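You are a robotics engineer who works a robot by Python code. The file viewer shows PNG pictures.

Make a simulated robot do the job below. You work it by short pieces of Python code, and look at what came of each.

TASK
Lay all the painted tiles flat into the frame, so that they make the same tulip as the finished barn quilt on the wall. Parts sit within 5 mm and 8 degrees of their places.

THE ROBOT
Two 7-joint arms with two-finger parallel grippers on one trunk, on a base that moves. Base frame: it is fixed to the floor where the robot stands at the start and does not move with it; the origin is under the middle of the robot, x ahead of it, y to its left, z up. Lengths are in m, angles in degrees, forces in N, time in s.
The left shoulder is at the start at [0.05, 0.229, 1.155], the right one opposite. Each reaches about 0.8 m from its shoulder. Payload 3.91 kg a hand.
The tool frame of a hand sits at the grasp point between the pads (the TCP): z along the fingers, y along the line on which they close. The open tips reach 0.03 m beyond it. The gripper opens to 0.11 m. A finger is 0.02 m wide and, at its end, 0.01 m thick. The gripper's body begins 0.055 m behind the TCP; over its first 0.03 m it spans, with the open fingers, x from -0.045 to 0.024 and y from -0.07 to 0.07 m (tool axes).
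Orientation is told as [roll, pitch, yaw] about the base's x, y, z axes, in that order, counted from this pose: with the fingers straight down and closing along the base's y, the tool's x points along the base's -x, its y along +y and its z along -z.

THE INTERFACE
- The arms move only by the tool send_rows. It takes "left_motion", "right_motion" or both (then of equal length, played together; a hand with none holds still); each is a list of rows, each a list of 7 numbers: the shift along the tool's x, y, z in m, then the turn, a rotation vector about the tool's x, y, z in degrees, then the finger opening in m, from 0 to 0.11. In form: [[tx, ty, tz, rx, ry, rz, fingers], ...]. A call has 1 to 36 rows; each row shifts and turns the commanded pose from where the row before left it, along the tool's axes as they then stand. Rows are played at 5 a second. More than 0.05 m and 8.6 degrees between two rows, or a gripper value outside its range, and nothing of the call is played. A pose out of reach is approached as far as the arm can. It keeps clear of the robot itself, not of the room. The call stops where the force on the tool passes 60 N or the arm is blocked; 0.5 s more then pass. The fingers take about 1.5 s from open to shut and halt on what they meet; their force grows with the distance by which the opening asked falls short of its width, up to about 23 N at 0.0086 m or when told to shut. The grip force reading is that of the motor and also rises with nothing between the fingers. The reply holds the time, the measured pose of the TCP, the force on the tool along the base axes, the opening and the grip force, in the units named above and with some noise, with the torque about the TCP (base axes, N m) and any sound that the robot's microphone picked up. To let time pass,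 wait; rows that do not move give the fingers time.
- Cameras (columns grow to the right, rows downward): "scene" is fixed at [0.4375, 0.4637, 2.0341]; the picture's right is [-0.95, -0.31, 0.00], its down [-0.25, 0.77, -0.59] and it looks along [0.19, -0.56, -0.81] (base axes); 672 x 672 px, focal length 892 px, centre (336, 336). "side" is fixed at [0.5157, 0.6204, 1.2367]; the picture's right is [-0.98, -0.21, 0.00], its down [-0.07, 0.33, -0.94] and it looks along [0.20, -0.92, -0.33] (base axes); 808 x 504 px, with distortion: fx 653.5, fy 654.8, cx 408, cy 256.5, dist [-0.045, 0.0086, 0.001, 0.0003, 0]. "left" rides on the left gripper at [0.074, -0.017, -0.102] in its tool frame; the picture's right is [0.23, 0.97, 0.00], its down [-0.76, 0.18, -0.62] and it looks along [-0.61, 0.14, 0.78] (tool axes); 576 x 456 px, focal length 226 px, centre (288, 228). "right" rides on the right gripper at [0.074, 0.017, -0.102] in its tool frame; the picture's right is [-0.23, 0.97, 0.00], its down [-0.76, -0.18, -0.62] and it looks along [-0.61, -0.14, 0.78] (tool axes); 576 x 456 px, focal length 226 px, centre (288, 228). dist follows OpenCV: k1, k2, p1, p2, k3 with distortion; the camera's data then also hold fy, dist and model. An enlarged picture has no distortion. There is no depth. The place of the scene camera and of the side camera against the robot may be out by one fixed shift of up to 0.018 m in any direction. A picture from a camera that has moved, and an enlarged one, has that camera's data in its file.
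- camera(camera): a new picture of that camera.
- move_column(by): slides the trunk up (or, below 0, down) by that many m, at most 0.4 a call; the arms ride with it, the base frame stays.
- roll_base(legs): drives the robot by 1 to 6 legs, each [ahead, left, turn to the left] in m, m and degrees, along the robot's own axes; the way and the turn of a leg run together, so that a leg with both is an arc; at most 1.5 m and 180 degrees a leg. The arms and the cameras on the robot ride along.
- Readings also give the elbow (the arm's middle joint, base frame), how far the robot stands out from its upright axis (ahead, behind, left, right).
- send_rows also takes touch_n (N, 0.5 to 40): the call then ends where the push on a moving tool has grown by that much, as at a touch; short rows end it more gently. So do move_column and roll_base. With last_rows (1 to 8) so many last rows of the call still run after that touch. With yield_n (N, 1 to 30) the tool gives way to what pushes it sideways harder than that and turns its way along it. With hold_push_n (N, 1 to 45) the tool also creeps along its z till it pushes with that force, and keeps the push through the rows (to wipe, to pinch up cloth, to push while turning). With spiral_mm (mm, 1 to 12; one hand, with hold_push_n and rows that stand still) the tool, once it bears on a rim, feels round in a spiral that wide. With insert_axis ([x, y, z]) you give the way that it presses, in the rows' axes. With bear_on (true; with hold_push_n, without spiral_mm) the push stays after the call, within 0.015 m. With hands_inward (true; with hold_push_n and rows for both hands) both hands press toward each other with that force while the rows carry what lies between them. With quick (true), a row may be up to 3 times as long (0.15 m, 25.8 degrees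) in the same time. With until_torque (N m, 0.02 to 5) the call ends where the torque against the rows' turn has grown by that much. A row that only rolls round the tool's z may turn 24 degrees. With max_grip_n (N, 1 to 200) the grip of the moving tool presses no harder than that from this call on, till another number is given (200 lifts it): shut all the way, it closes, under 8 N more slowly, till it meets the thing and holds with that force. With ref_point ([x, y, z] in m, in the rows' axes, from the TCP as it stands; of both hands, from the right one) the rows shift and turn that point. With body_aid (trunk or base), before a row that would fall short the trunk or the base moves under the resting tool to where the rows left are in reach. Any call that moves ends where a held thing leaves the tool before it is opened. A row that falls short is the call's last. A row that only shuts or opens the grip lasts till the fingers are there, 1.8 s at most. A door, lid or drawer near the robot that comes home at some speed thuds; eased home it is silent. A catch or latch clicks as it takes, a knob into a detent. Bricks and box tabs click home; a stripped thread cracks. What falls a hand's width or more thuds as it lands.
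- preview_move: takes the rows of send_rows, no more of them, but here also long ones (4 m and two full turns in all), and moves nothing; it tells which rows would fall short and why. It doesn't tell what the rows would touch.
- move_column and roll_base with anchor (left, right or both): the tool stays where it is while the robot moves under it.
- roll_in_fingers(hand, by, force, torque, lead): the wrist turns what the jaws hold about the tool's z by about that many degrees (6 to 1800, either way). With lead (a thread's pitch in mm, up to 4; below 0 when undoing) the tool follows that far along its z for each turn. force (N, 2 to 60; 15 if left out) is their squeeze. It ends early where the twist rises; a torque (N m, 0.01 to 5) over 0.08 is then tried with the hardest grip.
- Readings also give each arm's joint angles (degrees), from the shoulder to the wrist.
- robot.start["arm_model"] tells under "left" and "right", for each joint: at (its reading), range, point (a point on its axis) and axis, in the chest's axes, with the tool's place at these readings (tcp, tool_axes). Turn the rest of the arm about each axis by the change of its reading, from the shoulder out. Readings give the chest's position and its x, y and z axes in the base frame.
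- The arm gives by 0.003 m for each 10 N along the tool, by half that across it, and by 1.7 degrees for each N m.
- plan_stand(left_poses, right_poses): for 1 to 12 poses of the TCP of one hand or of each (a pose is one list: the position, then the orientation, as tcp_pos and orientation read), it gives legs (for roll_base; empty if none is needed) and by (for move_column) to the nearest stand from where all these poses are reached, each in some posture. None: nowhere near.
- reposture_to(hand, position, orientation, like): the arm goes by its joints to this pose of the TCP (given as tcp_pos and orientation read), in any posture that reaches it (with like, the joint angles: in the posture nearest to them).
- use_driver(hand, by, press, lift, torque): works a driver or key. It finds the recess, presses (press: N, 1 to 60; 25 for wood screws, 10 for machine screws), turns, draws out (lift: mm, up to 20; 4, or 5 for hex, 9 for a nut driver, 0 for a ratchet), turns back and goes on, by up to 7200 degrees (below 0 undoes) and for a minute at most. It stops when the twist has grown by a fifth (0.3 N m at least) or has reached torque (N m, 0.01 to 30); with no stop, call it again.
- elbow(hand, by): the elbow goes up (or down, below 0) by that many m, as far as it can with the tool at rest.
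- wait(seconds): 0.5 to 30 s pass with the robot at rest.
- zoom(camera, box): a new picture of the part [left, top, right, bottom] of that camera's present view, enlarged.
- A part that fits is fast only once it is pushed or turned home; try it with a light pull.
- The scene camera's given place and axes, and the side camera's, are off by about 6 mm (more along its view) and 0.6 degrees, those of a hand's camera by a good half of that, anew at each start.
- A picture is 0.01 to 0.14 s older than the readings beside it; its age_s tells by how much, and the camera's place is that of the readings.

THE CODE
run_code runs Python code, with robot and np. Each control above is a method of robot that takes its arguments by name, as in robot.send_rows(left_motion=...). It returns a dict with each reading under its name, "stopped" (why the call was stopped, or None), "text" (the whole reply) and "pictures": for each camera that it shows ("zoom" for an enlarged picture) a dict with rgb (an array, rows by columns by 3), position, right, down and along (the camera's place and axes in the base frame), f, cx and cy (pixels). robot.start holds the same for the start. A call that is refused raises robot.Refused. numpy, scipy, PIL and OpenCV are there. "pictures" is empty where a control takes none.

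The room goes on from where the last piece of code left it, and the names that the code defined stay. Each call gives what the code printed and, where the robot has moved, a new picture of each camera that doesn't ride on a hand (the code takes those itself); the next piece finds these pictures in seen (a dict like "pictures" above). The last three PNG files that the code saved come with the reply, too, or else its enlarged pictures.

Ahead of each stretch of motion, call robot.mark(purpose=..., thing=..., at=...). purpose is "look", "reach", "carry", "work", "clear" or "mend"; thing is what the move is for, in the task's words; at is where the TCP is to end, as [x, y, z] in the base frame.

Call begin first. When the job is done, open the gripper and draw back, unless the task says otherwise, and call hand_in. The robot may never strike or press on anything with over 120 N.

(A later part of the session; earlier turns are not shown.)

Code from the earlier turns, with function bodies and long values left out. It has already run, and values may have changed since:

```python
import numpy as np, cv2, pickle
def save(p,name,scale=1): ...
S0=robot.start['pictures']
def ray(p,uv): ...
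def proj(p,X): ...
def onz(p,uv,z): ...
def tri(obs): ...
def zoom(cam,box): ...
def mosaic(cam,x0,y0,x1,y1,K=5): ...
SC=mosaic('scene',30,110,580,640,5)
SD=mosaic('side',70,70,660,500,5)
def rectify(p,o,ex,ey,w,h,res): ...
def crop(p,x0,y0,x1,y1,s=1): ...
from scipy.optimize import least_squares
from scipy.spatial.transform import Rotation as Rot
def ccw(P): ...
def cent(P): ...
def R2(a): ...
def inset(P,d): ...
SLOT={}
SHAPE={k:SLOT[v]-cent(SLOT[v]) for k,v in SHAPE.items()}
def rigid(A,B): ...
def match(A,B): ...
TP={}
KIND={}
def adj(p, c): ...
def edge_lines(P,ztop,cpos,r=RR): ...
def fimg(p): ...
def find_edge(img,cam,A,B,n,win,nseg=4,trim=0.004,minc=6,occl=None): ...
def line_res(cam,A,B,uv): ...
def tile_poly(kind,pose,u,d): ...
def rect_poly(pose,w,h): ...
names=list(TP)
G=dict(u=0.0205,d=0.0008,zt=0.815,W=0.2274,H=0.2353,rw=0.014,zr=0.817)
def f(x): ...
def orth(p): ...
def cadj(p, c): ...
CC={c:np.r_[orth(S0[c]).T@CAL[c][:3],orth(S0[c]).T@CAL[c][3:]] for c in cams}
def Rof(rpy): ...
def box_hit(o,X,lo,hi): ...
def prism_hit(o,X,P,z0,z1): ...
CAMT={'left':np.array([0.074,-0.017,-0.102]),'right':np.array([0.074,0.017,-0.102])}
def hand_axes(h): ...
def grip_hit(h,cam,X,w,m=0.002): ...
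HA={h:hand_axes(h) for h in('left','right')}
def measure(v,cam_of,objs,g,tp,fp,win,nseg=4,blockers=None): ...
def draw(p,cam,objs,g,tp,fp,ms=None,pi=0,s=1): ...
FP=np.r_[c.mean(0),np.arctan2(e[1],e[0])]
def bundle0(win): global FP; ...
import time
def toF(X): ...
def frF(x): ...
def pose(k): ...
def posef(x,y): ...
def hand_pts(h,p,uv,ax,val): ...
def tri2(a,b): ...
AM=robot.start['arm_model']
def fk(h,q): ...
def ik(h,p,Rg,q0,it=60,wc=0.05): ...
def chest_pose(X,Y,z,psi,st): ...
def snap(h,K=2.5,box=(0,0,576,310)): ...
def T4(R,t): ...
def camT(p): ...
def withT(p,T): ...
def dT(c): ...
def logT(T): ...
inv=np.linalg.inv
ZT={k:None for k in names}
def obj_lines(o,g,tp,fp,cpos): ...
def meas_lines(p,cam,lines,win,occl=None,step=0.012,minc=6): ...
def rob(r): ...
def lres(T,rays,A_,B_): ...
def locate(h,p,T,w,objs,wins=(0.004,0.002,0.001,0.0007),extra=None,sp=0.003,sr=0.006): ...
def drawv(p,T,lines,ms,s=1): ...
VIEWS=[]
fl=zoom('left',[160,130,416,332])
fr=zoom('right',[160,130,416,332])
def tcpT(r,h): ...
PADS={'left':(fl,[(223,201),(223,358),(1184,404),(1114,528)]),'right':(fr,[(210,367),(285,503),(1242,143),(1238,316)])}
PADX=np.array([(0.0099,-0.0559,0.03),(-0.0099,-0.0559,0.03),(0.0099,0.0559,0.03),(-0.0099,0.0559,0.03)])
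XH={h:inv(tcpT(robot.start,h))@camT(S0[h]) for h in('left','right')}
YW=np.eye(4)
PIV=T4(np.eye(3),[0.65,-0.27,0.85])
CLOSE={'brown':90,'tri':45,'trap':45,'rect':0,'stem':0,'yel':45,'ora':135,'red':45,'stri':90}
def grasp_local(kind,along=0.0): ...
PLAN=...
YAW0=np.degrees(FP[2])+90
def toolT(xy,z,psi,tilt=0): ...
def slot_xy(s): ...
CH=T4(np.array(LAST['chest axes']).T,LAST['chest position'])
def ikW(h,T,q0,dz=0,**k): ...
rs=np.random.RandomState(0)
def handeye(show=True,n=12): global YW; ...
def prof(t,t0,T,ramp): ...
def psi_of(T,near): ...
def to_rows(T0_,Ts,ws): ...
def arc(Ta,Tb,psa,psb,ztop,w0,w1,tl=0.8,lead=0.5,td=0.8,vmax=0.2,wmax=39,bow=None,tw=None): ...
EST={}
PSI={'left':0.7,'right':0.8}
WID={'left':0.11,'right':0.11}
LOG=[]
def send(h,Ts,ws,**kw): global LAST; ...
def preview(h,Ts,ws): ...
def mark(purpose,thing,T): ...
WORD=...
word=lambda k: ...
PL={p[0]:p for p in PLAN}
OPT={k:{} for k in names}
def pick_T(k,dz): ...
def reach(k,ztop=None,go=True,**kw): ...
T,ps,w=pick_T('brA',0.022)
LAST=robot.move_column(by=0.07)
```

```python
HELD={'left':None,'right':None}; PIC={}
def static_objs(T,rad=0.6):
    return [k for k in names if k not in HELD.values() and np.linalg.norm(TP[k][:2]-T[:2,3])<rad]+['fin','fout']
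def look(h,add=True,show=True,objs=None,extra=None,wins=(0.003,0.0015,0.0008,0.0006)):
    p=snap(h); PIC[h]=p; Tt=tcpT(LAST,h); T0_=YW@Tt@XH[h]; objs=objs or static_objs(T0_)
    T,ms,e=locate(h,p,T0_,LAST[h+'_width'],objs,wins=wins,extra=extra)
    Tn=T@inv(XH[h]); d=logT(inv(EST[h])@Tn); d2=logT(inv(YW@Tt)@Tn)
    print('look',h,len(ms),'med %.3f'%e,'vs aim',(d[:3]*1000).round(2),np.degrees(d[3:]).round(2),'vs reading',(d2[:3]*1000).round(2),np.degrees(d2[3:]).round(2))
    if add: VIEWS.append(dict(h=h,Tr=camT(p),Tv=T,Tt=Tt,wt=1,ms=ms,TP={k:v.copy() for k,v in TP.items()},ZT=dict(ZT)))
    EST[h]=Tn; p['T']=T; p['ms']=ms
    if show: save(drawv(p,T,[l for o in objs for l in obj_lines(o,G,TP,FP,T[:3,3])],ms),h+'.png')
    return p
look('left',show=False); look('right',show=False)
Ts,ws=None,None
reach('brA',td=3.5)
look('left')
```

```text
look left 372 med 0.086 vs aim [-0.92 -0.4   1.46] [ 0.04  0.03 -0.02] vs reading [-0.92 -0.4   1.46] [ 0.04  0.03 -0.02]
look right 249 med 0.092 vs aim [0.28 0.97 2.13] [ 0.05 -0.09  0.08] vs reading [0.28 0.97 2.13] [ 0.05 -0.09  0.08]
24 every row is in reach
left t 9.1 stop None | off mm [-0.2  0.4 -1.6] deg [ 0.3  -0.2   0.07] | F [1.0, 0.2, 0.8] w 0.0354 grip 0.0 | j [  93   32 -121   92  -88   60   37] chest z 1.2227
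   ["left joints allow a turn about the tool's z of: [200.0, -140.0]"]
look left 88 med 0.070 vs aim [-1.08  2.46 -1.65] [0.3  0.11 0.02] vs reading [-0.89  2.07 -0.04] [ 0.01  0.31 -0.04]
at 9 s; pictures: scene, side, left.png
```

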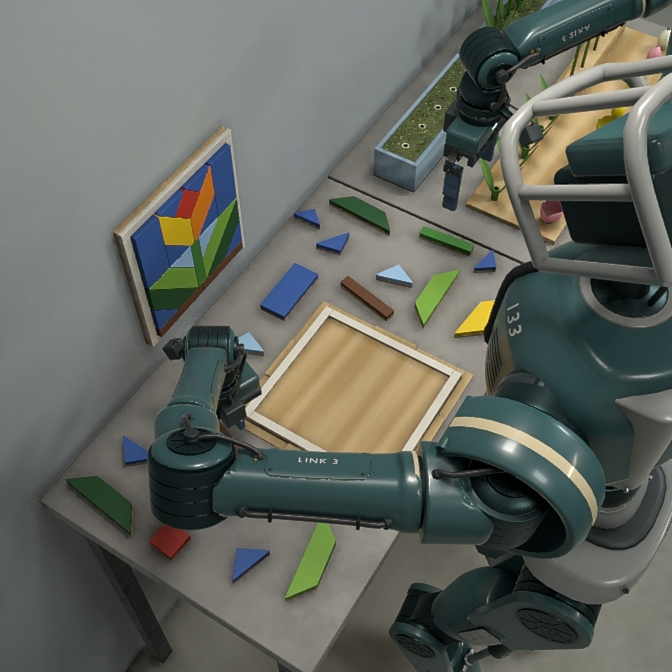

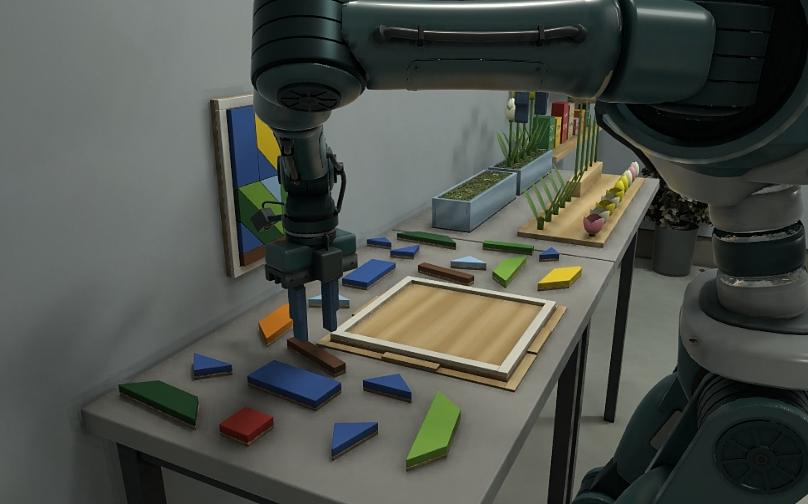

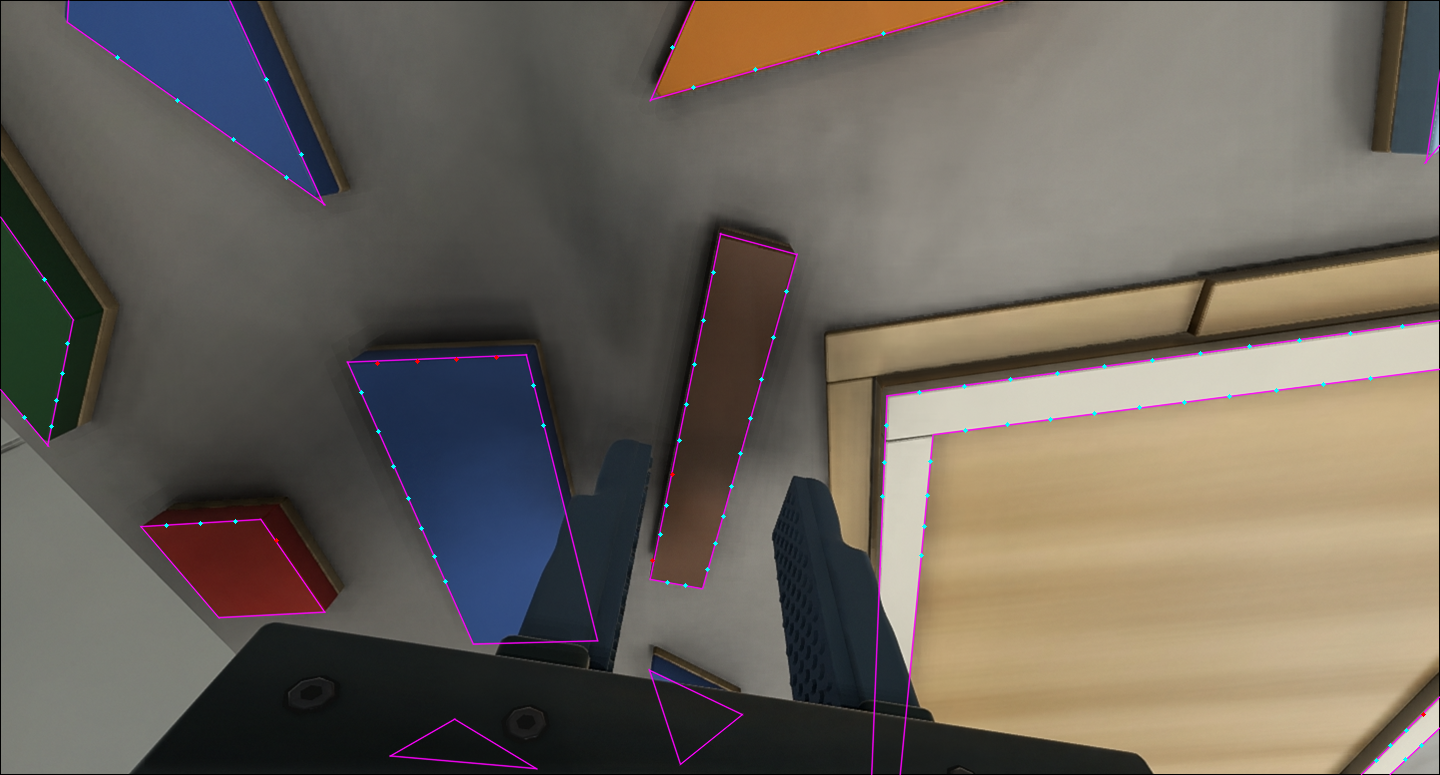

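```python
def meas_lines(p,cam,lines,win,occl=None,step=0.009,minc=3):
    img=fimg(p); out=[]
    for key,(A_,B_,n,nr) in lines:
        ns=max(2,int(np.linalg.norm(B_-A_)/step))
        for uv,t,c in find_edge(img,cam,A_,B_,n,win,ns,trim=0.003,occl=occl,minc=minc):
            out.append(dict(key=key,uv=uv,ray=np.array([(uv[0]-p['cx'])/p['f'],(uv[1]-p['cy'])/p['f'],1]),A=A_,B=B_,near=nr,c=c,t=t))
    return out
handeye(); EST['left']=PIC['left']['T']@inv(XH['left'])
def line(Ta,Tb,n,early=0.65):
    """straight down or up; the sideways and turning part is done early"""
    dr=Rot.from_matrix(Ta[:3,:3].T@Tb[:3,:3]).as_rotvec(); Ts=[]
    for i in range(1,n+1):
        s=prof(i/n,0,1,0.4); s2=prof(i/n,0,early,early*0.4); p=Ta[:3,3]+(Tb[:3,3]-Ta[:3,3])*np.array([s2,s2,s])
        Ts.append(T4(Ta[:3,:3]@Rot.from_rotvec(dr*s2).as_matrix(),p))
    return Ts
def grasp(k,depth=0.005,force=9):
    h=PL[k][1]; T,ps,w=pick_T(k,-depth); Ts=line(EST[h],T,5); mark('reach',word(k),T)
    r=send(h,Ts+[T],[WID[h]]*5+[0],max_grip_n=force); PSI[h]=ps; HELD[h]=k; print('tile width',round(w,4))
grasp('brA',0.006)
look('left')
```

```text
{'left': array([ 0.0756, -0.0168, -0.0999]), 'right': array([ 0.0671,  0.0164, -0.0939])} W-B [-1.5  1.6  3.9 -0.  -0.  -0.5]
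left [ 0.3  0.2 -0.1  0.4 -1.2  0.1]
right [-0.9  0.4 -1.  -0.8  0.8  2.2]
left [-0.8 -0.3  1.3  0.  -3.6 -2.5]
right [ 1.9 -0.3 -3.6 -5.   0.5 -1.8]
left [-1.  -0.2  0.8  0.3 -1.4 -0.1]
right [ 0.1  1.1  1.5  0.1 -0.8  0.9]
left [-0.6  1.7 -0.7 -0.3  3.4 -0.6]
pads [-0.8 -0.9  0.2 -0.2 -0.2 -0.7  0.4  1.4 -0.4 -0.2  0.9  1.4 -0.6 -1.
 -0.3 -0.1]
left t 11.7 stop None | off mm [ 1.6 -1.2  0.2] deg [-0.3   0.1   0.16] | F [0.0, -0.2, 0.8] w 0.019 grip 8.1 | j [  89   31 -122   88  -89   58   35] chest z 1.2227
   ["left joints allow a turn about the tool's z of: [200.0, -130.0]"]
tile width 0.0191
look left 64 med 0.040 vs aim [ 1.14 -0.62 -0.72] [-0.44  0.09  0.11] vs reading [-0.44  0.54 -0.88] [-0.14 -0.01 -0.05]
at 12 s; pictures: scene, side, left.png
```

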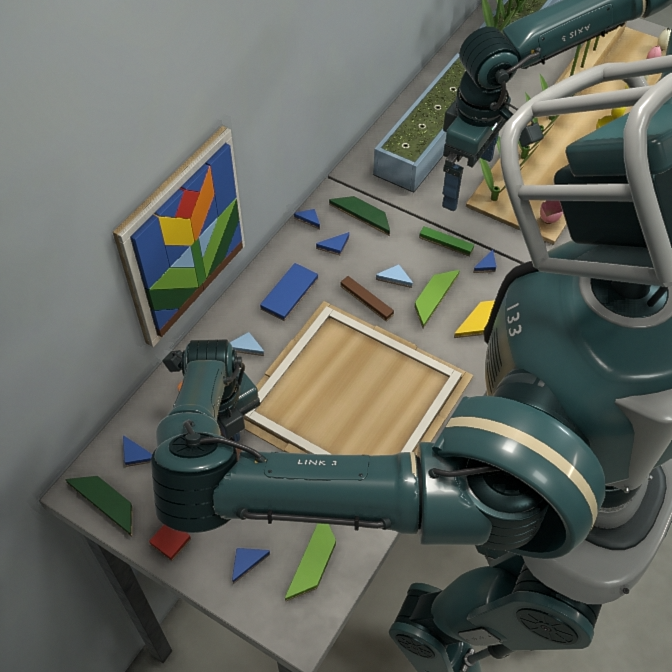

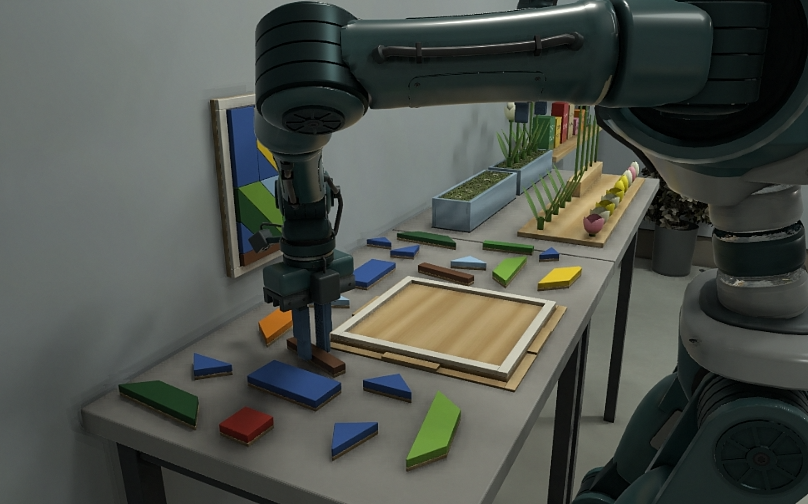

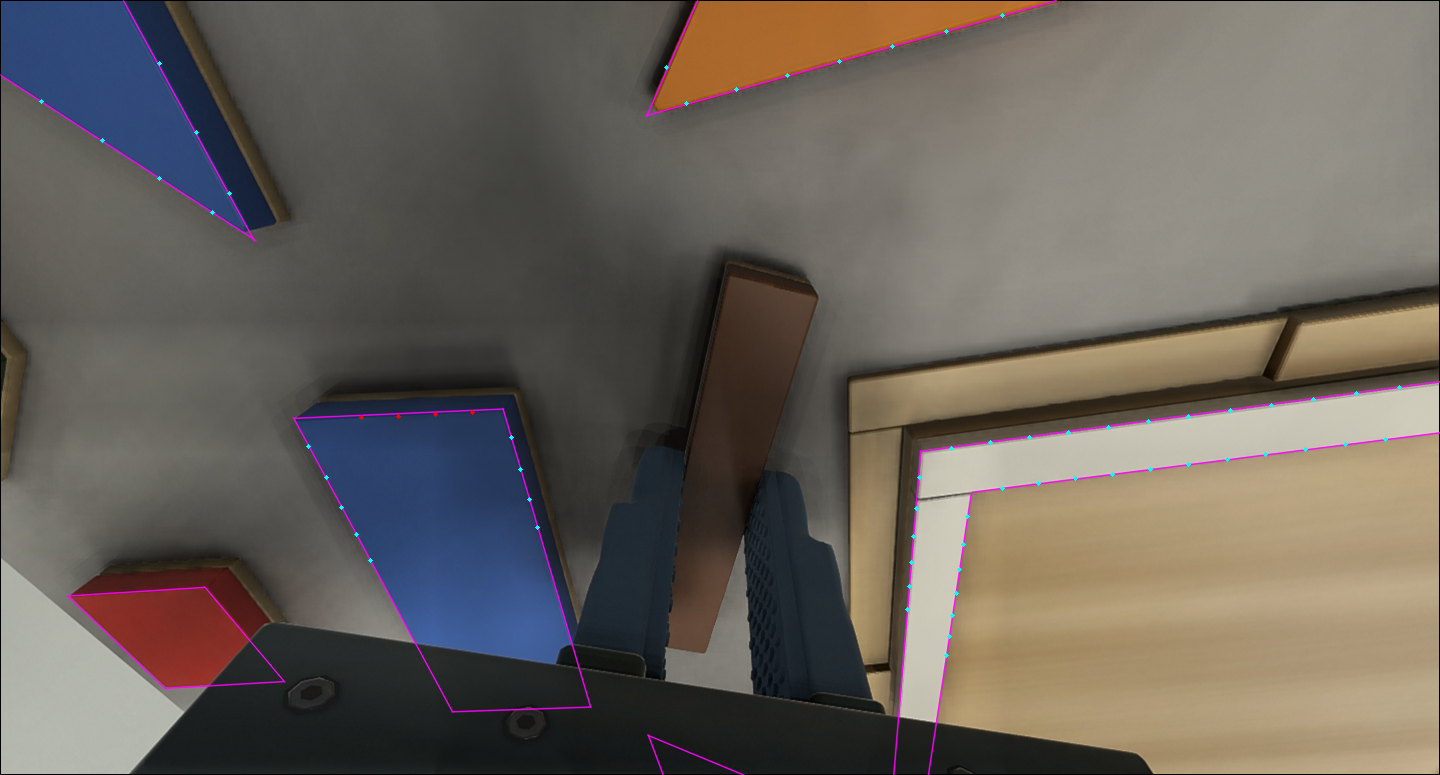

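```python
def tileT(k): return T4(Rot.from_euler('z',TP[k][2]).as_matrix(),np.r_[TP[k][:2],G['zt']+(ZT[k] or 0)])
def local_poly(k): return inset(SHAPE[KIND[k]]*G['u'],G['d'])
def tile_lines3(k,Tt,cpos):
    c=(inv(Tt)@np.r_[cpos,1])[:3]; R,t=Tt[:3,:3],Tt[:3,3]
    return [(R@a+t,R@b+t,(R@np.r_[n,0])[:2],nr) for a,b,n,nr in edge_lines(local_poly(k),0,c)]
def fit_tile(h,k,p,Tc,Tt0,sig,wins=(0.002,0.001,0.0006),w=None,extra=None):
    """pose of tile k in picture p (camera at Tc); sig: prior sigmas in the tile's axes"""
    Tt=Tt0.copy(); cam=withT(p,Tc); sig=np.array(sig)
    for win in wins:
        oc=(lambda cam,X: grip_hit(h,cam,X,w if w is not None else LAST[h+'_width'],0.0015).any()) if h else extra
        ms=meas_lines(p,cam,list(enumerate(tile_lines3(k,Tt,Tc[:3,3]))),win,oc,step=0.006)
        if len(ms)<4: return Tt0,ms,np.zeros(6)
        rays=np.array([m['ray'] for m in ms]); A_=np.array([m['A'] for m in ms]); B_=np.array([m['B'] for m in ms]); sg=np.array([2 if m['near'] else 1 for m in ms])*max(0.00012,win/8)
        def f(x):
            Tx=Tt@dT(x); return np.r_[rob(lres(Tt@inv(Tx)@Tc,rays,A_,B_)/sg),logT(inv(Tt0)@Tx)/sig]
        r=least_squares(f,np.zeros(6),x_scale=0.001); e=lres(Tt@inv(Tt@dT(r.x))@Tc,rays,A_,B_); Tt=Tt@dT(r.x)
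    for m,ei in zip(ms,e): m['e']=ei
    return Tt,ms,np.sqrt(np.diag(np.linalg.pinv(r.jac.T@r.jac)))
INH={}
def inhand0(k,show=True):
    h=PL[k][1]; p=PIC[h]; Tt,ms,sd=fit_tile(h,k,p,p['T'],tileT(k),[0.003,0.003,0.0002,0.003,0.003,0.05],wins=(0.003,0.0015,0.0008,0.0006))
    INH[k]=inv(p['T'])@Tt; M=inv(EST[h])@Tt; d=logT(inv(tileT(k))@Tt)
    print('in hand',k,len(ms),'med %.3f'%(1000*np.median([abs(m['e']) for m in ms])),'moved',(d[:3]*1000).round(2),np.degrees(d[3:]).round(2),'centre in tool',(M[:3,3]*1000).round(2))
    if show: save(drawv(p,p['T'],tile_lines3(k,Tt,p['T'][:3,3]),ms)[150:700,350:1100],h+'_held.png',2)
inhand0('brA')
# floor: foot of the rim's inner faces; tile feet
def foot(p,T,polys,zs):
    cam=withT(p,T); img=fimg(p); out=[]
    for P in polys:
        for i in range(len(P)):
            a,b=P[i],P[(i+1)%len(P)]; e=(b-a)/np.linalg.norm(b-a); n=np.array([e[1],-e[0]]); hh=(T[:2,3]-a)@n
            if hh<0.8*(T[2,3]-0.83): continue
            X=np.array([[np.r_[a+(b-a)*t,z] for t in np.linspace(0.2,0.8,60)] for z in zs]); uv=proj(cam,X.reshape(-1,3)).reshape(len(zs),-1,2).astype(np.float32)-0.5
            if uv.min()<0 or uv[...,0].max()>img.shape[1] or uv[...,1].max()>img.shape[0]: continue
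            pr=cv2.remap(img,uv[...,0],uv[...,1],cv2.INTER_LINEAR).mean(1); out.append(pr)
    return out
import matplotlib; matplotlib.use('Agg'); import matplotlib.pyplot as plt
fig,ax=plt.subplots(2,1,figsize=(12,9)); zs_=np.arange(-0.02,0.003,0.0001)
Tsd=camT(SD)@dT(CC['side'])
for pr in foot(SD,Tsd,[rect_poly(FP,G['W'],G['H'])[::-1]],zs_+G['zt']): ax[0].plot(zs_*1000,pr)
for pr in foot(SD,Tsd,[tile_poly(KIND[k],TP[k],G['u'],G['d']) for k in('red','tC','lgA')],zs_+G['zt']): ax[1].plot(zs_*1000,pr)
for a in ax: a.grid(); a.set_xticks(range(-20,3))
plt.savefig('prof.png')
```

```text
in hand brA 20 med 0.035 moved [ 0.6  -0.33 -0.05] [-0.01 -0.02 -0.2 ] centre in tool [-1.78  0.1  24.77]
Traceback (most recent call last):
  File "code28", line 38, in <module>
    import matplotlib; matplotlib.use('Agg'); import matplotlib.pyplot as plt
    ^^^^^^^^^^^^^^^^^
ModuleNotFoundError: No module named 'matplotlib'
at 12 s; pictures: left_held.png
```

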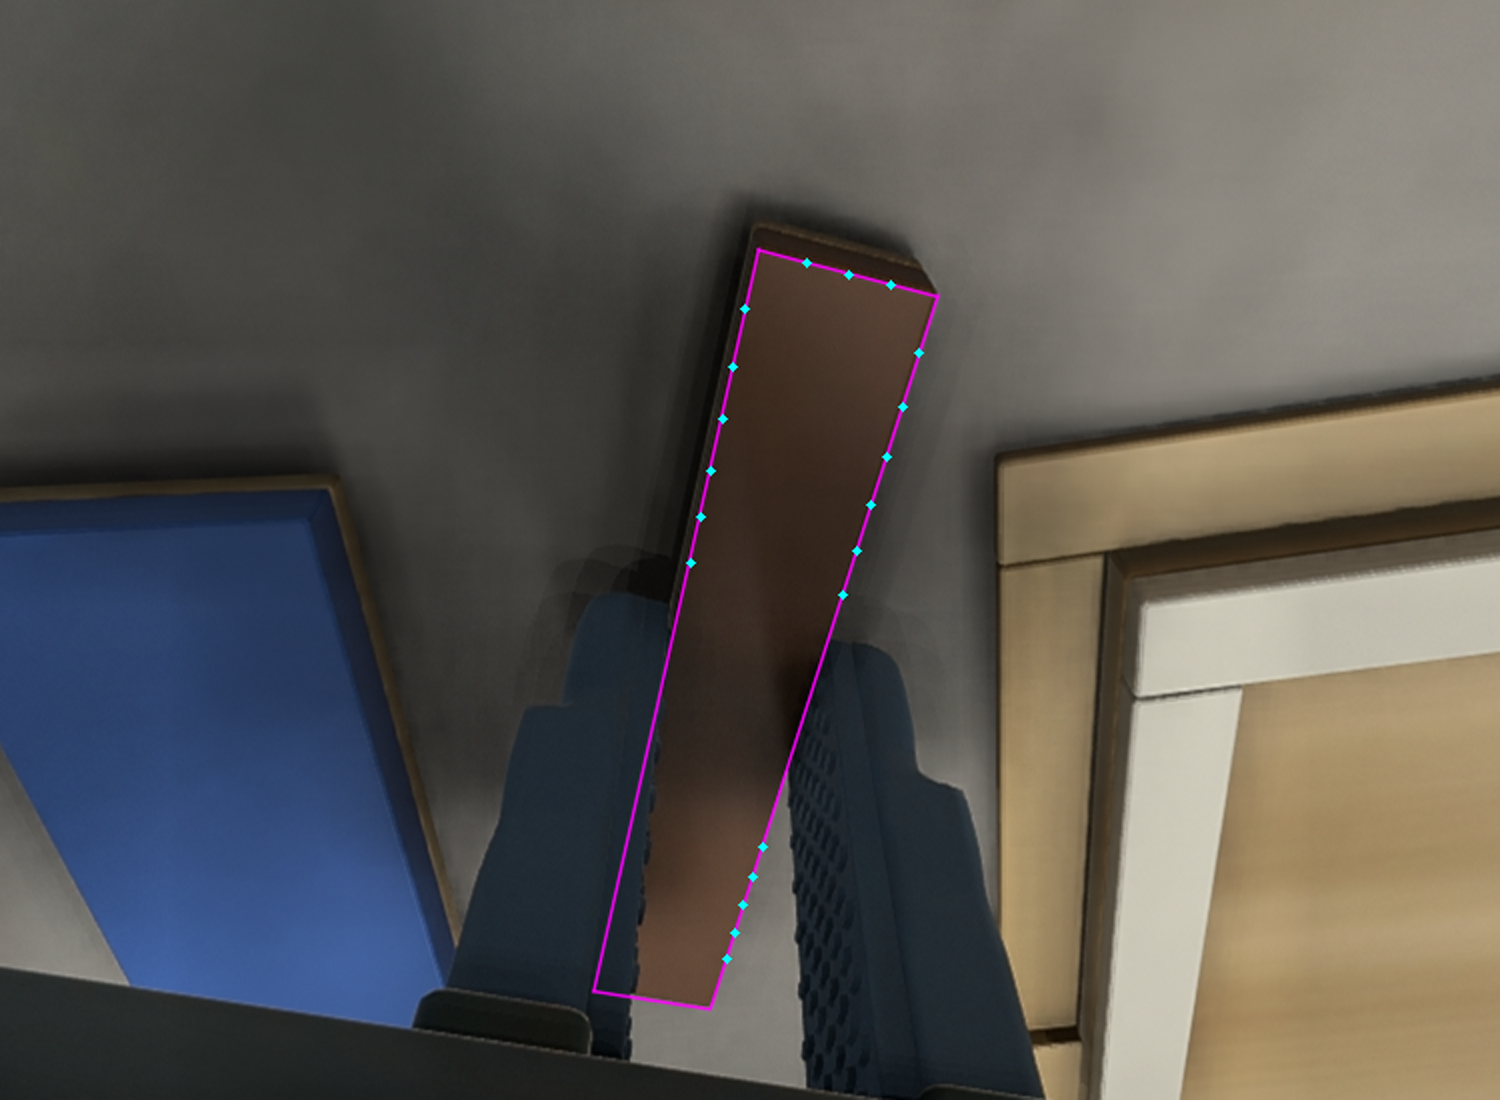

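```python
def plot(curves,xs,name,H=450,W=1400):
    im=np.full((H*len(curves),W,3),255,np.uint8)
    for j,cs in enumerate(curves):
        for x in np.arange(np.ceil(xs[0]),xs[-1]):
            u=int((x-xs[0])/(xs[-1]-xs[0])*W); cv2.line(im,(u,j*H),(u,j*H+H),(220,220,220),1); cv2.putText(im,'%d'%x,(u,j*H+15),0,0.5,(0,0,0))
        for pr in cs:
            for c,col in enumerate([(255,0,0),(0,160,0),(0,0,255)]):
                pts=np.stack([(xs-xs[0])/(xs[-1]-xs[0])*W,j*H+H-pr[:,c]/255*H],1).astype(np.int32); cv2.polylines(im,[pts],False,col,1,cv2.LINE_AA)
    save(im,name)
zs_=np.arange(-0.02,0.003,0.0001); Tsd=camT(SD)@dT(CC['side'])
c1=foot(SD,Tsd,[rect_poly(FP,G['W'],G['H'])[::-1]],zs_+G['zt'])
c2=foot(SD,Tsd,[tile_poly(KIND[k],TP[k],G['u'],G['d']) for k in('red','tC','lgA')],zs_+G['zt'])
plot([c1,c2],zs_*1000,'prof.png')
p=PIC['left']; z=zoom('left',[255,85,351,161]); save(z,'a.png',2)
z=zoom('left',[150,135,246,211]); save(z,'b.png',2)
for h,p_,pts in (('left',S0['left'],[(213,499),(907,597),(103,632),(988,722)]),('right',S0['right'],[(183,606),(1000,482),(64,750)])):
    d=ray(withT(p_,XH[h]),np.array(pts)/2); o=XH[h][:3,3]; print((o+((0.024-o[0])/d[:,0])[:,None]*d).round(4))
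```

```text
[[ 0.024  -0.054  -0.0565]
 [ 0.024   0.0529 -0.0552]
 [ 0.024  -0.0533 -0.0754]
 [ 0.024   0.0526 -0.0747]]
[[ 0.024  -0.0522 -0.0565]
 [ 0.024   0.0542 -0.0568]
 [ 0.024  -0.0534 -0.0748]]
at 12 s; pictures: prof.png, a.png, b.png
```

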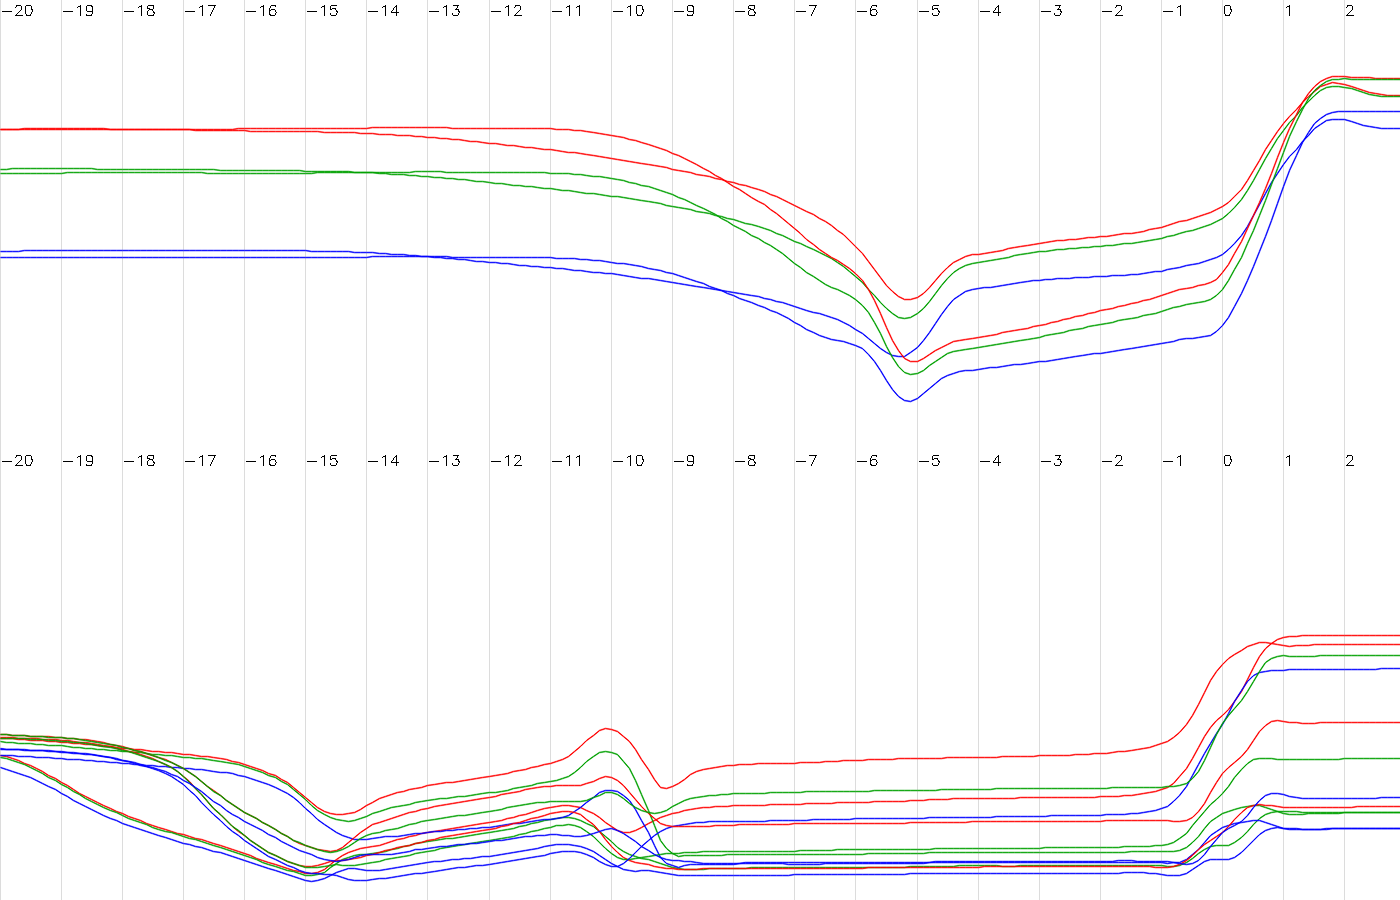

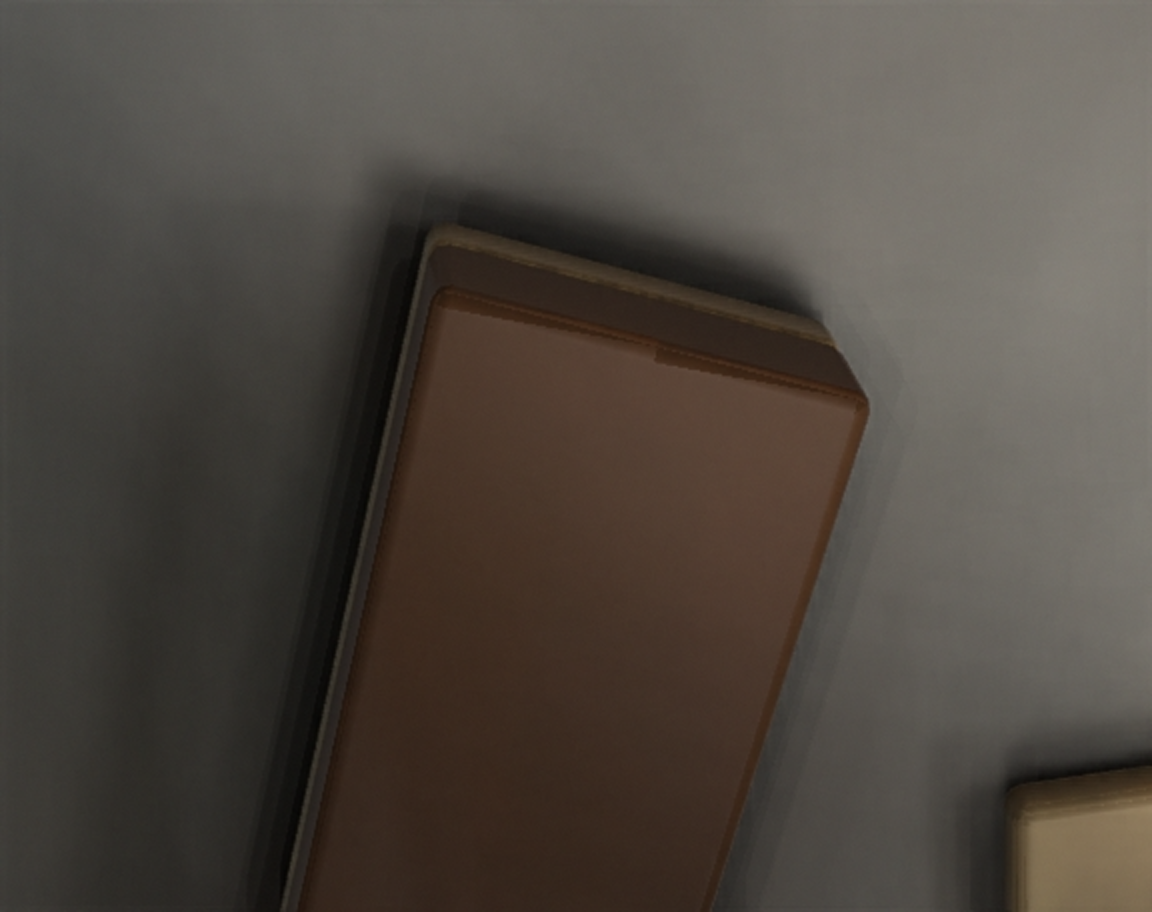

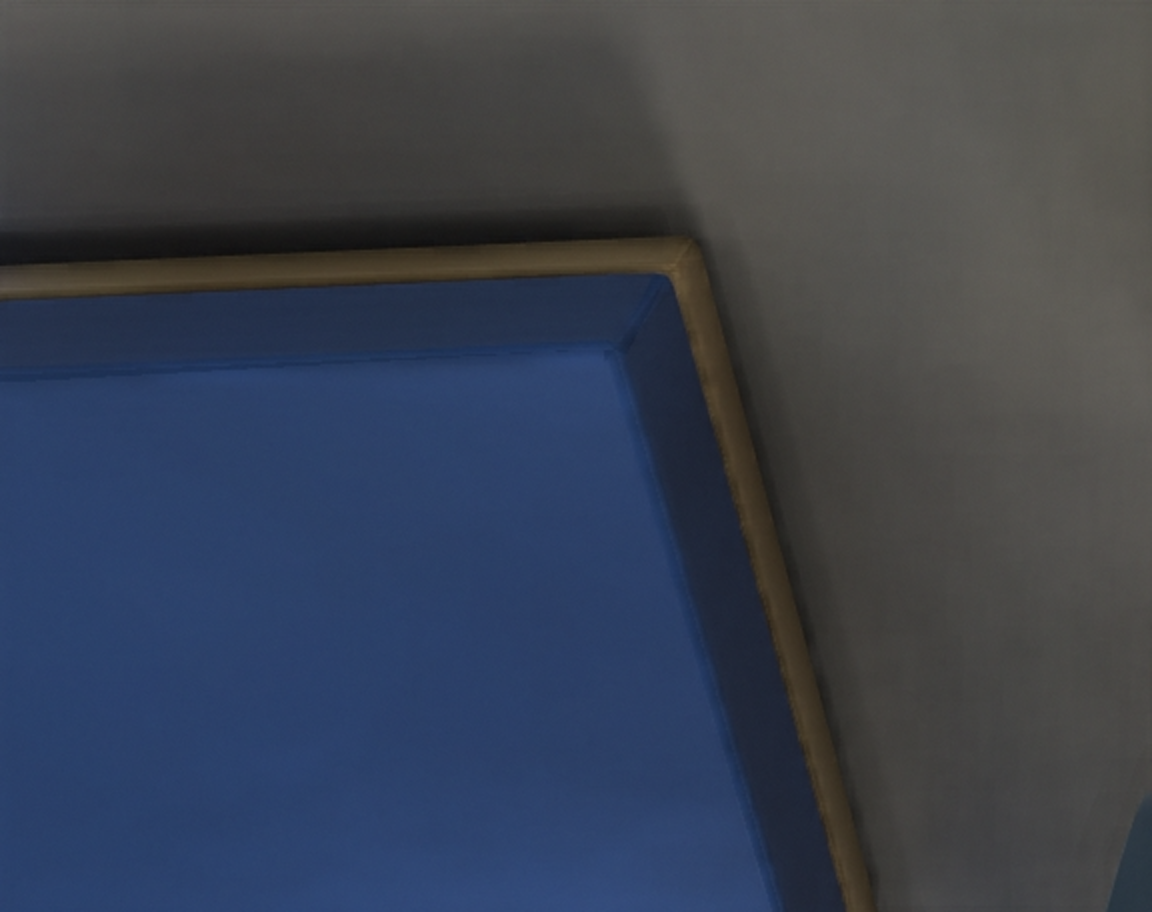

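```python
G.update(r=0.0009,zp=0.010)
def prism_feats(P,c,r,zp=None):
    """features of a prism with its top at z=0, seen from c (own axes): (edge, type, A, B, n, sigma)"""
    out=[]
    for i in range(len(P)):
        a,b=P[i],P[(i+1)%len(P)]; e=(b-a)/np.linalg.norm(b-a); n=np.array([e[1],-e[0]]); h=(c[:2]-a)@n; v=c[2]
        def add(ty,nh,z,sg): o=-n*r*(1-nh); out.append((i,ty,np.r_[a+o,z],np.r_[b+o,z],n,sg))
        s=np.hypot(h,v)
        if h<0.01*v: add('far',v/s,-r*(1+min(h,0)/s),1.0)
        else:
            add('crease',0.707,-r*0.293,4.0 if zp else 1.5)
            if zp and h>0.16*v:
                s=np.hypot(h,v+zp); add('paint',(v+zp)/s,-zp+r*(1-h/s),1.0)
    return out
def objT(o,g=None,tp=None,fp=None):
    g=g or G; tp=tp or TP; fp=FP if fp is None else fp
    if o in('fin','fout'): return T4(Rot.from_euler('z',fp[2]).as_matrix(),np.r_[fp[:2],g['zr']])
    return T4(Rot.from_euler('z',tp[o][2]).as_matrix(),np.r_[tp[o][:2],g['zt']+(ZT[o] or 0)])
def objP(o,g=None):
    g=g or G
    if o=='fin': return rect_poly(np.zeros(3),g['W'],g['H'])[::-1]
    if o=='fout': return rect_poly(np.zeros(3),g['W']+2*g['rw'],g['H']+2*g['rw'])
    return inset(SHAPE[KIND[o]]*g['u'],g['d'])
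def feats(o,To,cpos,g=None):
    g=g or G; c=To[:3,:3].T@(cpos-To[:3,3]); fr=o in('fin','fout')
    return prism_feats(objP(o,g),c,g.get('rf',g['r']) if fr else g['r'],None if fr else g['zp'])
def grip_hit(h,cam,X,w,m=0.001):
    Rt=orth(cam)@HA[h]; Xt=(X-cam['position'])@Rt+CAMT[h]; o=CAMT[h]
    hit=box_hit(o,Xt,np.array([-0.045,-0.054,-0.09]),np.array([0.024,0.054,-0.0553]))|box_hit(o,Xt,np.array([-0.03,-0.06,-0.12]),np.array([0.027,0.06,-0.074]))
    for s in(-1,1):
        for (a,b,z0,z1,xx) in ((w/2-m*0.5,w/2+0.011+m,0.0,0.03+m,0.010),(w/2-m*0.5,w/2+0.016+m,-0.06,0.006,0.0105),(w/2-m,w/2+0.018+m,-0.075,-0.043,0.0135)):
            y=sorted([s*a,s*b]); hit|=box_hit(o,Xt,np.array([-xx-m,y[0],z0]),np.array([xx+m,y[1],z1]))
    return hit
def rim_prisms():
    W,H,rw=G['W'],G['H'],G['rw']; To=objT('fin')
    return [(To,rect_poly(np.array([x,y,0]),w,h)) for x,y,w,h in((0,(H+rw)/2,W+2*rw,rw),(0,-(H+rw)/2,W+2*rw,rw),((W+rw)/2,0,rw,H),(-(W+rw)/2,0,rw,H))]
def meas_obj(p,Tc,o,To,win,h=None,w=None,others=(),step=0.007,minc=3):
    cam=withT(p,Tc); img=fimg(p); out=[]; R,t=To[:3,:3],To[:3,3]
    bl=[(inv(Tb),(inv(Tb)@Tc)[:3,3],P) for Tb,P in others]
    for i,ty,A_,B_,n,sg in feats(o,To,Tc[:3,3]):
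        Aw,Bw=R@A_+t,R@B_+t; nw=R@np.r_[n,0]
        def oc(cam,X):
            if h and grip_hit(h,cam,X,w).any(): return True
            if ty=='paint' : X=X-[0,0,0.002]
            else: X=np.vstack([X+nw*0.0,X])+[0,0,0.0012]
            for Ti,c,P in bl:
                if prism_hit(c,X@Ti[:3,:3].T+Ti[:3,3],P,-0.015,0).any(): return True
            return False
        ns=max(2,int(np.linalg.norm(B_-A_)/step)); ww=win
        if ty=='paint':
            c=inv(To)@Tc; hh=(c[:2,3]-A_[:2])@n; ww=min(win,0.0035*hh/np.hypot(hh,c[2,3])*0.7)
        for uv,tt,c in find_edge(img,cam,Aw,Bw,nw[:2],ww,ns,trim=0.0035,occl=oc,minc=minc):
            out.append(dict(o=o,i=i,ty=ty,uv=uv,ray=np.array([(uv[0]-p['cx'])/p['f'],(uv[1]-p['cy'])/p['f'],1]),A=A_,B=B_,sg=sg,c=c))
    return out
def blockers(o,poses,Tc):
    To=poses[o]; out=[]
    for k,Tk in poses.items():
        if k==o or k in('fin','fout'): continue
        if o in('fin','fout'):
            if np.linalg.norm(Tk[:2,3]-To[:2,3])<0.2 and Tk[2,3]>G['zr']+0.003: out.append((Tk,inset(objP(k),-0.0002)))
        elif np.linalg.norm(Tk[:2,3]-To[:2,3])<0.14 and (Tk[2,3]>G['zr']+0.003 or To[2,3]<G['zr']): out.append((Tk,objP(k)))
    if o not in('fin','fout') and To[2,3]>G['zr']+0.003: out+=rim_prisms()
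    return out
def in_view(p,Tc,o,To):
    if o in('fin','fout'): return True
    P=objP(o); X=np.c_[P,0*P[:,0]]@To[:3,:3].T+To[:3,3]; X=np.vstack([X,X.mean(0)]); cam=withT(p,Tc)
    if ((X-cam['position'])@cam['along']).min()<0.03: return False
    uv=proj(cam,X); H,W=p['rgb'].shape[:2]; return ((uv[:,0]>0)&(uv[:,0]<W)&(uv[:,1]>0)&(uv[:,1]<H)).any()
def meas_view(p,Tc,poses,objs,win,h=None,w=None,**k):
    return [m for o in objs if in_view(p,Tc,o,poses[o]) for m in meas_obj(p,Tc,o,poses[o],win,h,w,blockers(o,poses,Tc),**k)]
def group(ms):
    d={}
    for j,m in enumerate(ms): d.setdefault(m['o'],[]).append(j)
    return {o:dict(ix=np.array(ix),rays=np.array([ms[j]['ray'] for j in ix]),A=np.array([ms[j]['A'] for j in ix]),B=np.array([ms[j]['B'] for j in ix]),sg=np.array([ms[j]['sg'] for j in ix]),key=[(ms[j]['i'],ms[j]['ty']) for j in ix]) for o,ix in d.items()}
allobj=names+['fin','fout']
BV=[dict(p=SC,T=camT(SC)@dT(CC['scene']),h=None,w=None,s=1.3,ex=[]),dict(p=SD,T=camT(SD)@dT(CC['side']),h=None,w=None,s=1.1,ex=[])]
BV+=[dict(p=VIEWS[i]['p'],T=VIEWS[i]['Tv'],h=VIEWS[i]['h'],w=0.11,s=1.1,ex=[]) for i in(0,1)]+[dict(p=PIC['right'],T=PIC['right']['T'],h='right',w=0.11,s=1.1,ex=[]),dict(p=PIC['left'],T=PIC['left']['T'],h='left',w=0.019,s=0.6,ex=['brA'])]
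from scipy.sparse import lil_matrix
def bundle1(win):
    global FP
    poses={o:objT(o) for o in allobj}; gk=['d','r','zp','W','H','rw','zr','rf']; G.setdefault('rf',G['r'])
    for v in BV: v['ms']=meas_view(v['p'],v['T'],poses,[o for o in allobj if o not in v['ex']],win,v['h'],v['w'],step=0.012); v['g']=group(v['ms'])
    nv=len(BV); x0=np.r_[np.zeros(nv*6),[G[k] for k in gk],FP,np.concatenate([TP[k] for k in names])]; i0=nv*6; i1=i0+len(gk)
    def un(x): return [v['T']@dT(c) for v,c in zip(BV,x[:i0].reshape(-1,6))],dict(G,**dict(zip(gk,x[i0:i1]))),x[i1:i1+3],dict(zip(names,x[i1+3:].reshape(-1,3)))
    def f(x,raw=False):
        Ts,g,fp,tp=un(x); r=[]; Tos={o:objT(o,g,tp,fp) for o in allobj}; Ps={o:objP(o,g) for o in allobj}
        for v,T in zip(BV,Ts):
            for o,q in v['g'].items():
                Tl=inv(Tos[o])@T; fr=o in('fin','fout'); F={(a[0],a[1]):a for a in prism_feats(Ps[o],Tl[:3,3],g['rf'] if fr else g['r'],None if fr else g['zp'])}
                A_=np.array([F[k][2] if k in F else a for k,a in zip(q['key'],q['A'])]); B_=np.array([F[k][3] if k in F else b for k,b in zip(q['key'],q['B'])])
                e=lres(Tl,q['rays'],A_,B_); r.append(e/(q['sg']*v['s']*0.0001))
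                if raw:
                    for j,ei in zip(q['ix'],e): v['ms'][j]['e']=ei
        return np.r_[rob(np.concatenate(r)),(fp-x0[i1:i1+3])/1e-5]
    r0=f(x0); S=lil_matrix((len(r0),len(x0)),dtype=int); j=0
    for vi,v in enumerate(BV):
        for o,q in v['g'].items():
            n=len(q['ix']); S[j:j+n,vi*6:vi*6+6]=1; S[j:j+n,i0:i1]=1; a=i1 if o in('fin','fout') else i1+3+3*names.index(o); S[j:j+n,a:a+3]=1; j+=n
    S[j:,i1:i1+3]=1
    from scipy.optimize._numdiff import approx_derivative
    r=least_squares(f,x0,jac=lambda x:approx_derivative(f,x,method='2-point',abs_step=1e-7,sparsity=S).toarray(),x_scale=0.001,max_nfev=10)
    f(r.x,True); Ts,g,fp,tp=un(r.x); G.update(g); TP.update(tp); FP=fp
    for v,T in zip(BV,Ts): v['T']=T
    print([len(v['ms']) for v in BV],round(np.sqrt(np.mean(r.fun**2)),3),{k:round(float(v)*1000,2) for k,v in G.items()})
    for v in BV: print({ty:(np.round(1000*np.median([m['e'] for m in v['ms'] if m['ty']==ty] or [0]),2).item(),np.round(1000*np.median([abs(m['e']) for m in v['ms'] if m['ty']==ty] or [0]),2).item()) for ty in('far','paint','crease')})
TPold={k:v.copy() for k,v in TP.items()}; Gold=dict(G)
G['u']=0.02; t=time.time(); bundle1(0.001); bundle1(0.0007); print(time.time()-t)
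```

```text
[683, 689, 477, 295, 357, 79] 0.684 {'u': 20.0, 'd': 0.49, 'zt': 838.75, 'W': 221.68, 'H': 231.6, 'rw': 13.22, 'zr': 839.17, 'r': 0.46, 'zp': 9.81, 'rf': -0.9}
{'far': (0.0, 0.04), 'paint': (0.02, 0.08), 'crease': (-0.04, 0.11)}
{'far': (-0.03, 0.04), 'paint': (-0.12, 0.14), 'crease': (-0.09, 0.17)}
{'far': (0.02, 0.04), 'paint': (0.16, 0.19), 'crease': (-0.17, 0.17)}
{'far': (0.02, 0.04), 'paint': (0.1, 0.11), 'crease': (-0.13, 0.16)}
{'far': (0.01, 0.05), 'paint': (0.1, 0.18), 'crease': (-0.09, 0.16)}
{'far': (-0.01, 0.02), 'paint': (-0.02, 0.02), 'crease': (0.0, 0.21)}
[683, 690, 479, 298, 359, 78] 0.68 {'u': 20.0, 'd': 0.49, 'zt': 838.75, 'W': 221.7, 'H': 231.61, 'rw': 13.2, 'zr': 839.15, 'r': 0.46, 'zp': 9.8, 'rf': -0.95}
{'far': (-0.0, 0.04), 'paint': (0.02, 0.08), 'crease': (-0.05, 0.11)}
{'far': (-0.03, 0.04), 'paint': (-0.12, 0.15), 'crease': (-0.08, 0.16)}
{'far': (0.02, 0.05), 'paint': (0.15, 0.17), 'crease': (-0.17, 0.17)}
{'far': (0.02, 0.05), 'paint': (0.1, 0.11), 'crease': (-0.14, 0.16)}
{'far': (0.01, 0.05), 'paint': (0.09, 0.17), 'crease': (-0.09, 0.15)}
{'far': (-0.0, 0.02), 'paint': (-0.02, 0.02), 'crease': (0.0, 0.2)}
9.392594575881958
at 12 s; pictures: none, as the robot has not moved
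```

```python
def prism_feats(P,c,r,zp=None,bias=None):
    out=[]
    if bias is None: bias=G.get('bt',0) if zp else G.get('bf',0)
    for i in range(len(P)):
        a,b=P[i],P[(i+1)%len(P)]; e=(b-a)/np.linalg.norm(b-a); n=np.array([e[1],-e[0]]); h=(c[:2]-a)@n; v=c[2]
        def add(ty,off,z,sg): o=n*off; out.append((i,ty,np.r_[a+o,z],np.r_[b+o,z],n,sg))
        s=np.hypot(h,v)
        if h<0.01*v: add('far',-r*(1-v/s),-r*(1+min(h,0)/s),1.0)
        else:
            add('crease',-r*0.293+bias*0.707,-r*0.293-bias*0.707,4.0 if zp else 2.0)
            if zp and h>0.16*v:
                s=np.hypot(h,v+zp); add('paint',-r*(1-(v+zp)/s),-zp+r*(1-h/s),1.5)
    return out
def feats(o,To,cpos,g=None):
    g=g or G; c=To[:3,:3].T@(cpos-To[:3,3]); fr=o in('fin','fout')
    return prism_feats(objP(o,g),c,g['r'],None if fr else g['zp'])
G.update(W=0.2204,H=0.2303,rw=0.014,zr=0.8397,bf=0.0001,bt=0.0,r=0.0006); G.pop('rf')
def bundle1(win,gk=['d','r','zp','W','H','rw','zr','bf','bt']):
    global FP
    poses={o:objT(o) for o in allobj}
    for v in BV: v['ms']=meas_view(v['p'],v['T'],poses,[o for o in allobj if o not in v['ex']],win,v['h'],v['w'],step=0.012); v['g']=group(v['ms'])
    nv=len(BV); x0=np.r_[np.zeros(nv*6),[G[k] for k in gk],FP,np.concatenate([TP[k] for k in names])]; i0=nv*6; i1=i0+len(gk)
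    def un(x): return [v['T']@dT(c) for v,c in zip(BV,x[:i0].reshape(-1,6))],dict(G,**dict(zip(gk,x[i0:i1]))),x[i1:i1+3],dict(zip(names,x[i1+3:].reshape(-1,3)))
    def f(x,raw=False):
        Ts,g,fp,tp=un(x); r=[]; Tos={o:objT(o,g,tp,fp) for o in allobj}; Ps={o:objP(o,g) for o in allobj}
        for v,T in zip(BV,Ts):
            for o,q in v['g'].items():
                Tl=inv(Tos[o])@T; fr=o in('fin','fout'); F={(a[0],a[1]):a for a in prism_feats(Ps[o],Tl[:3,3],g['r'],None if fr else g['zp'],g['bf'] if fr else g['bt'])}
                A_=np.array([F[k][2] if k in F else a for k,a in zip(q['key'],q['A'])]); B_=np.array([F[k][3] if k in F else b for k,b in zip(q['key'],q['B'])])
                e=lres(Tl,q['rays'],A_,B_); r.append(e/(q['sg']*v['s']*0.0001))
                if raw:
                    for j,ei in zip(q['ix'],e): v['ms'][j]['e']=ei
        return np.r_[rob(np.concatenate(r)),(fp-x0[i1:i1+3])/1e-5]
    r0=f(x0); S=lil_matrix((len(r0),len(x0)),dtype=int); j=0
    for vi,v in enumerate(BV):
        for o,q in v['g'].items():
            n=len(q['ix']); S[j:j+n,vi*6:vi*6+6]=1; S[j:j+n,i0:i1]=1; a=i1 if o in('fin','fout') else i1+3+3*names.index(o); S[j:j+n,a:a+3]=1; j+=n
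    S[j:,i1:i1+3]=1
    from scipy.optimize._numdiff import approx_derivative
    r=least_squares(f,x0,jac=lambda x:approx_derivative(f,x,method='2-point',abs_step=1e-7,sparsity=S).toarray(),x_scale=0.001,max_nfev=10)
    f(r.x,True); Ts,g,fp,tp=un(r.x); G.update(g); TP.update(tp); FP=fp
    for v,T in zip(BV,Ts): v['T']=T
    print([len(v['ms']) for v in BV],round(np.sqrt(np.mean(r.fun**2)),3),{k:round(float(v)*1000,2) for k,v in G.items()})
bundle1(0.001); bundle1(0.0007)
for v in BV:
    print({(o,i,ty):round(1000*float(np.median([m['e'] for m in v['ms'] if (m['o'],m['i'],m['ty'])==(o,i,ty)])),2) for o,i,ty in sorted({(m['o'],m['i'],m['ty']) for m in v['ms'] if m['o'] in('fin','fout')})})
print(max(np.linalg.norm(TP[k][:2]-TPold[k][:2]) for k in names))
```

```text
[683, 690, 481, 300, 360, 78] 0.571 {'u': 20.0, 'd': 0.52, 'zt': 838.75, 'W': 221.5, 'H': 231.38, 'rw': 13.49, 'zr': 839.7, 'r': 0.7, 'zp': 10.13, 'bf': 0.51, 'bt': 0.33}
[683, 690, 481, 299, 357, 78] 0.568 {'u': 20.0, 'd': 0.52, 'zt': 838.75, 'W': 221.5, 'H': 231.38, 'rw': 13.49, 'zr': 839.71, 'r': 0.7, 'zp': 10.14, 'bf': 0.52, 'bt': 0.34}
{('fin', 0, 'crease'): -0.0, ('fin', 1, 'crease'): -0.05, ('fin', 2, 'far'): -0.02, ('fin', 3, 'far'): 0.02, ('fout', 0, 'crease'): 0.0, ('fout', 1, 'far'): 0.02, ('fout', 2, 'far'): -0.0, ('fout', 3, 'crease'): -0.03}
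{('fin', 0, 'crease'): -0.1, ('fin', 1, 'crease'): 0.21, ('fin', 2, 'far'): 0.01, ('fin', 3, 'far'): -0.01, ('fout', 0, 'crease'): -0.02, ('fout', 1, 'far'): 0.02, ('fout', 2, 'far'): 0.0, ('fout', 3, 'crease'): 0.33}
{('fin', 0, 'crease'): -0.1, ('fin', 1, 'crease'): 0.01, ('fin', 3, 'crease'): 0.04, ('fout', 1, 'far'): 0.01, ('fout', 2, 'far'): -0.02, ('fout', 3, 'far'): 0.0}
{('fin', 0, 'crease'): -0.05, ('fin', 1, 'far'): 0.02, ('fin', 3, 'crease'): 0.04, ('fout', 1, 'crease'): -0.04, ('fout', 2, 'far'): -0.01, ('fout', 3, 'far'): -0.12}
{('fin', 0, 'crease'): -0.06, ('fin', 1, 'far'): 0.01, ('fin', 3, 'crease'): -0.03, ('fout', 1, 'crease'): -0.02, ('fout', 2, 'far'): -0.03, ('fout', 3, 'far'): -0.01}
{('fin', 0, 'far'): 0.02, ('fin', 3, 'far'): -0.01, ('fout', 2, 'crease'): 0.26, ('fout', 3, 'crease'): -0.02}
0.0014344868076691943
at 12 s; pictures: none, as the robot has not moved
```

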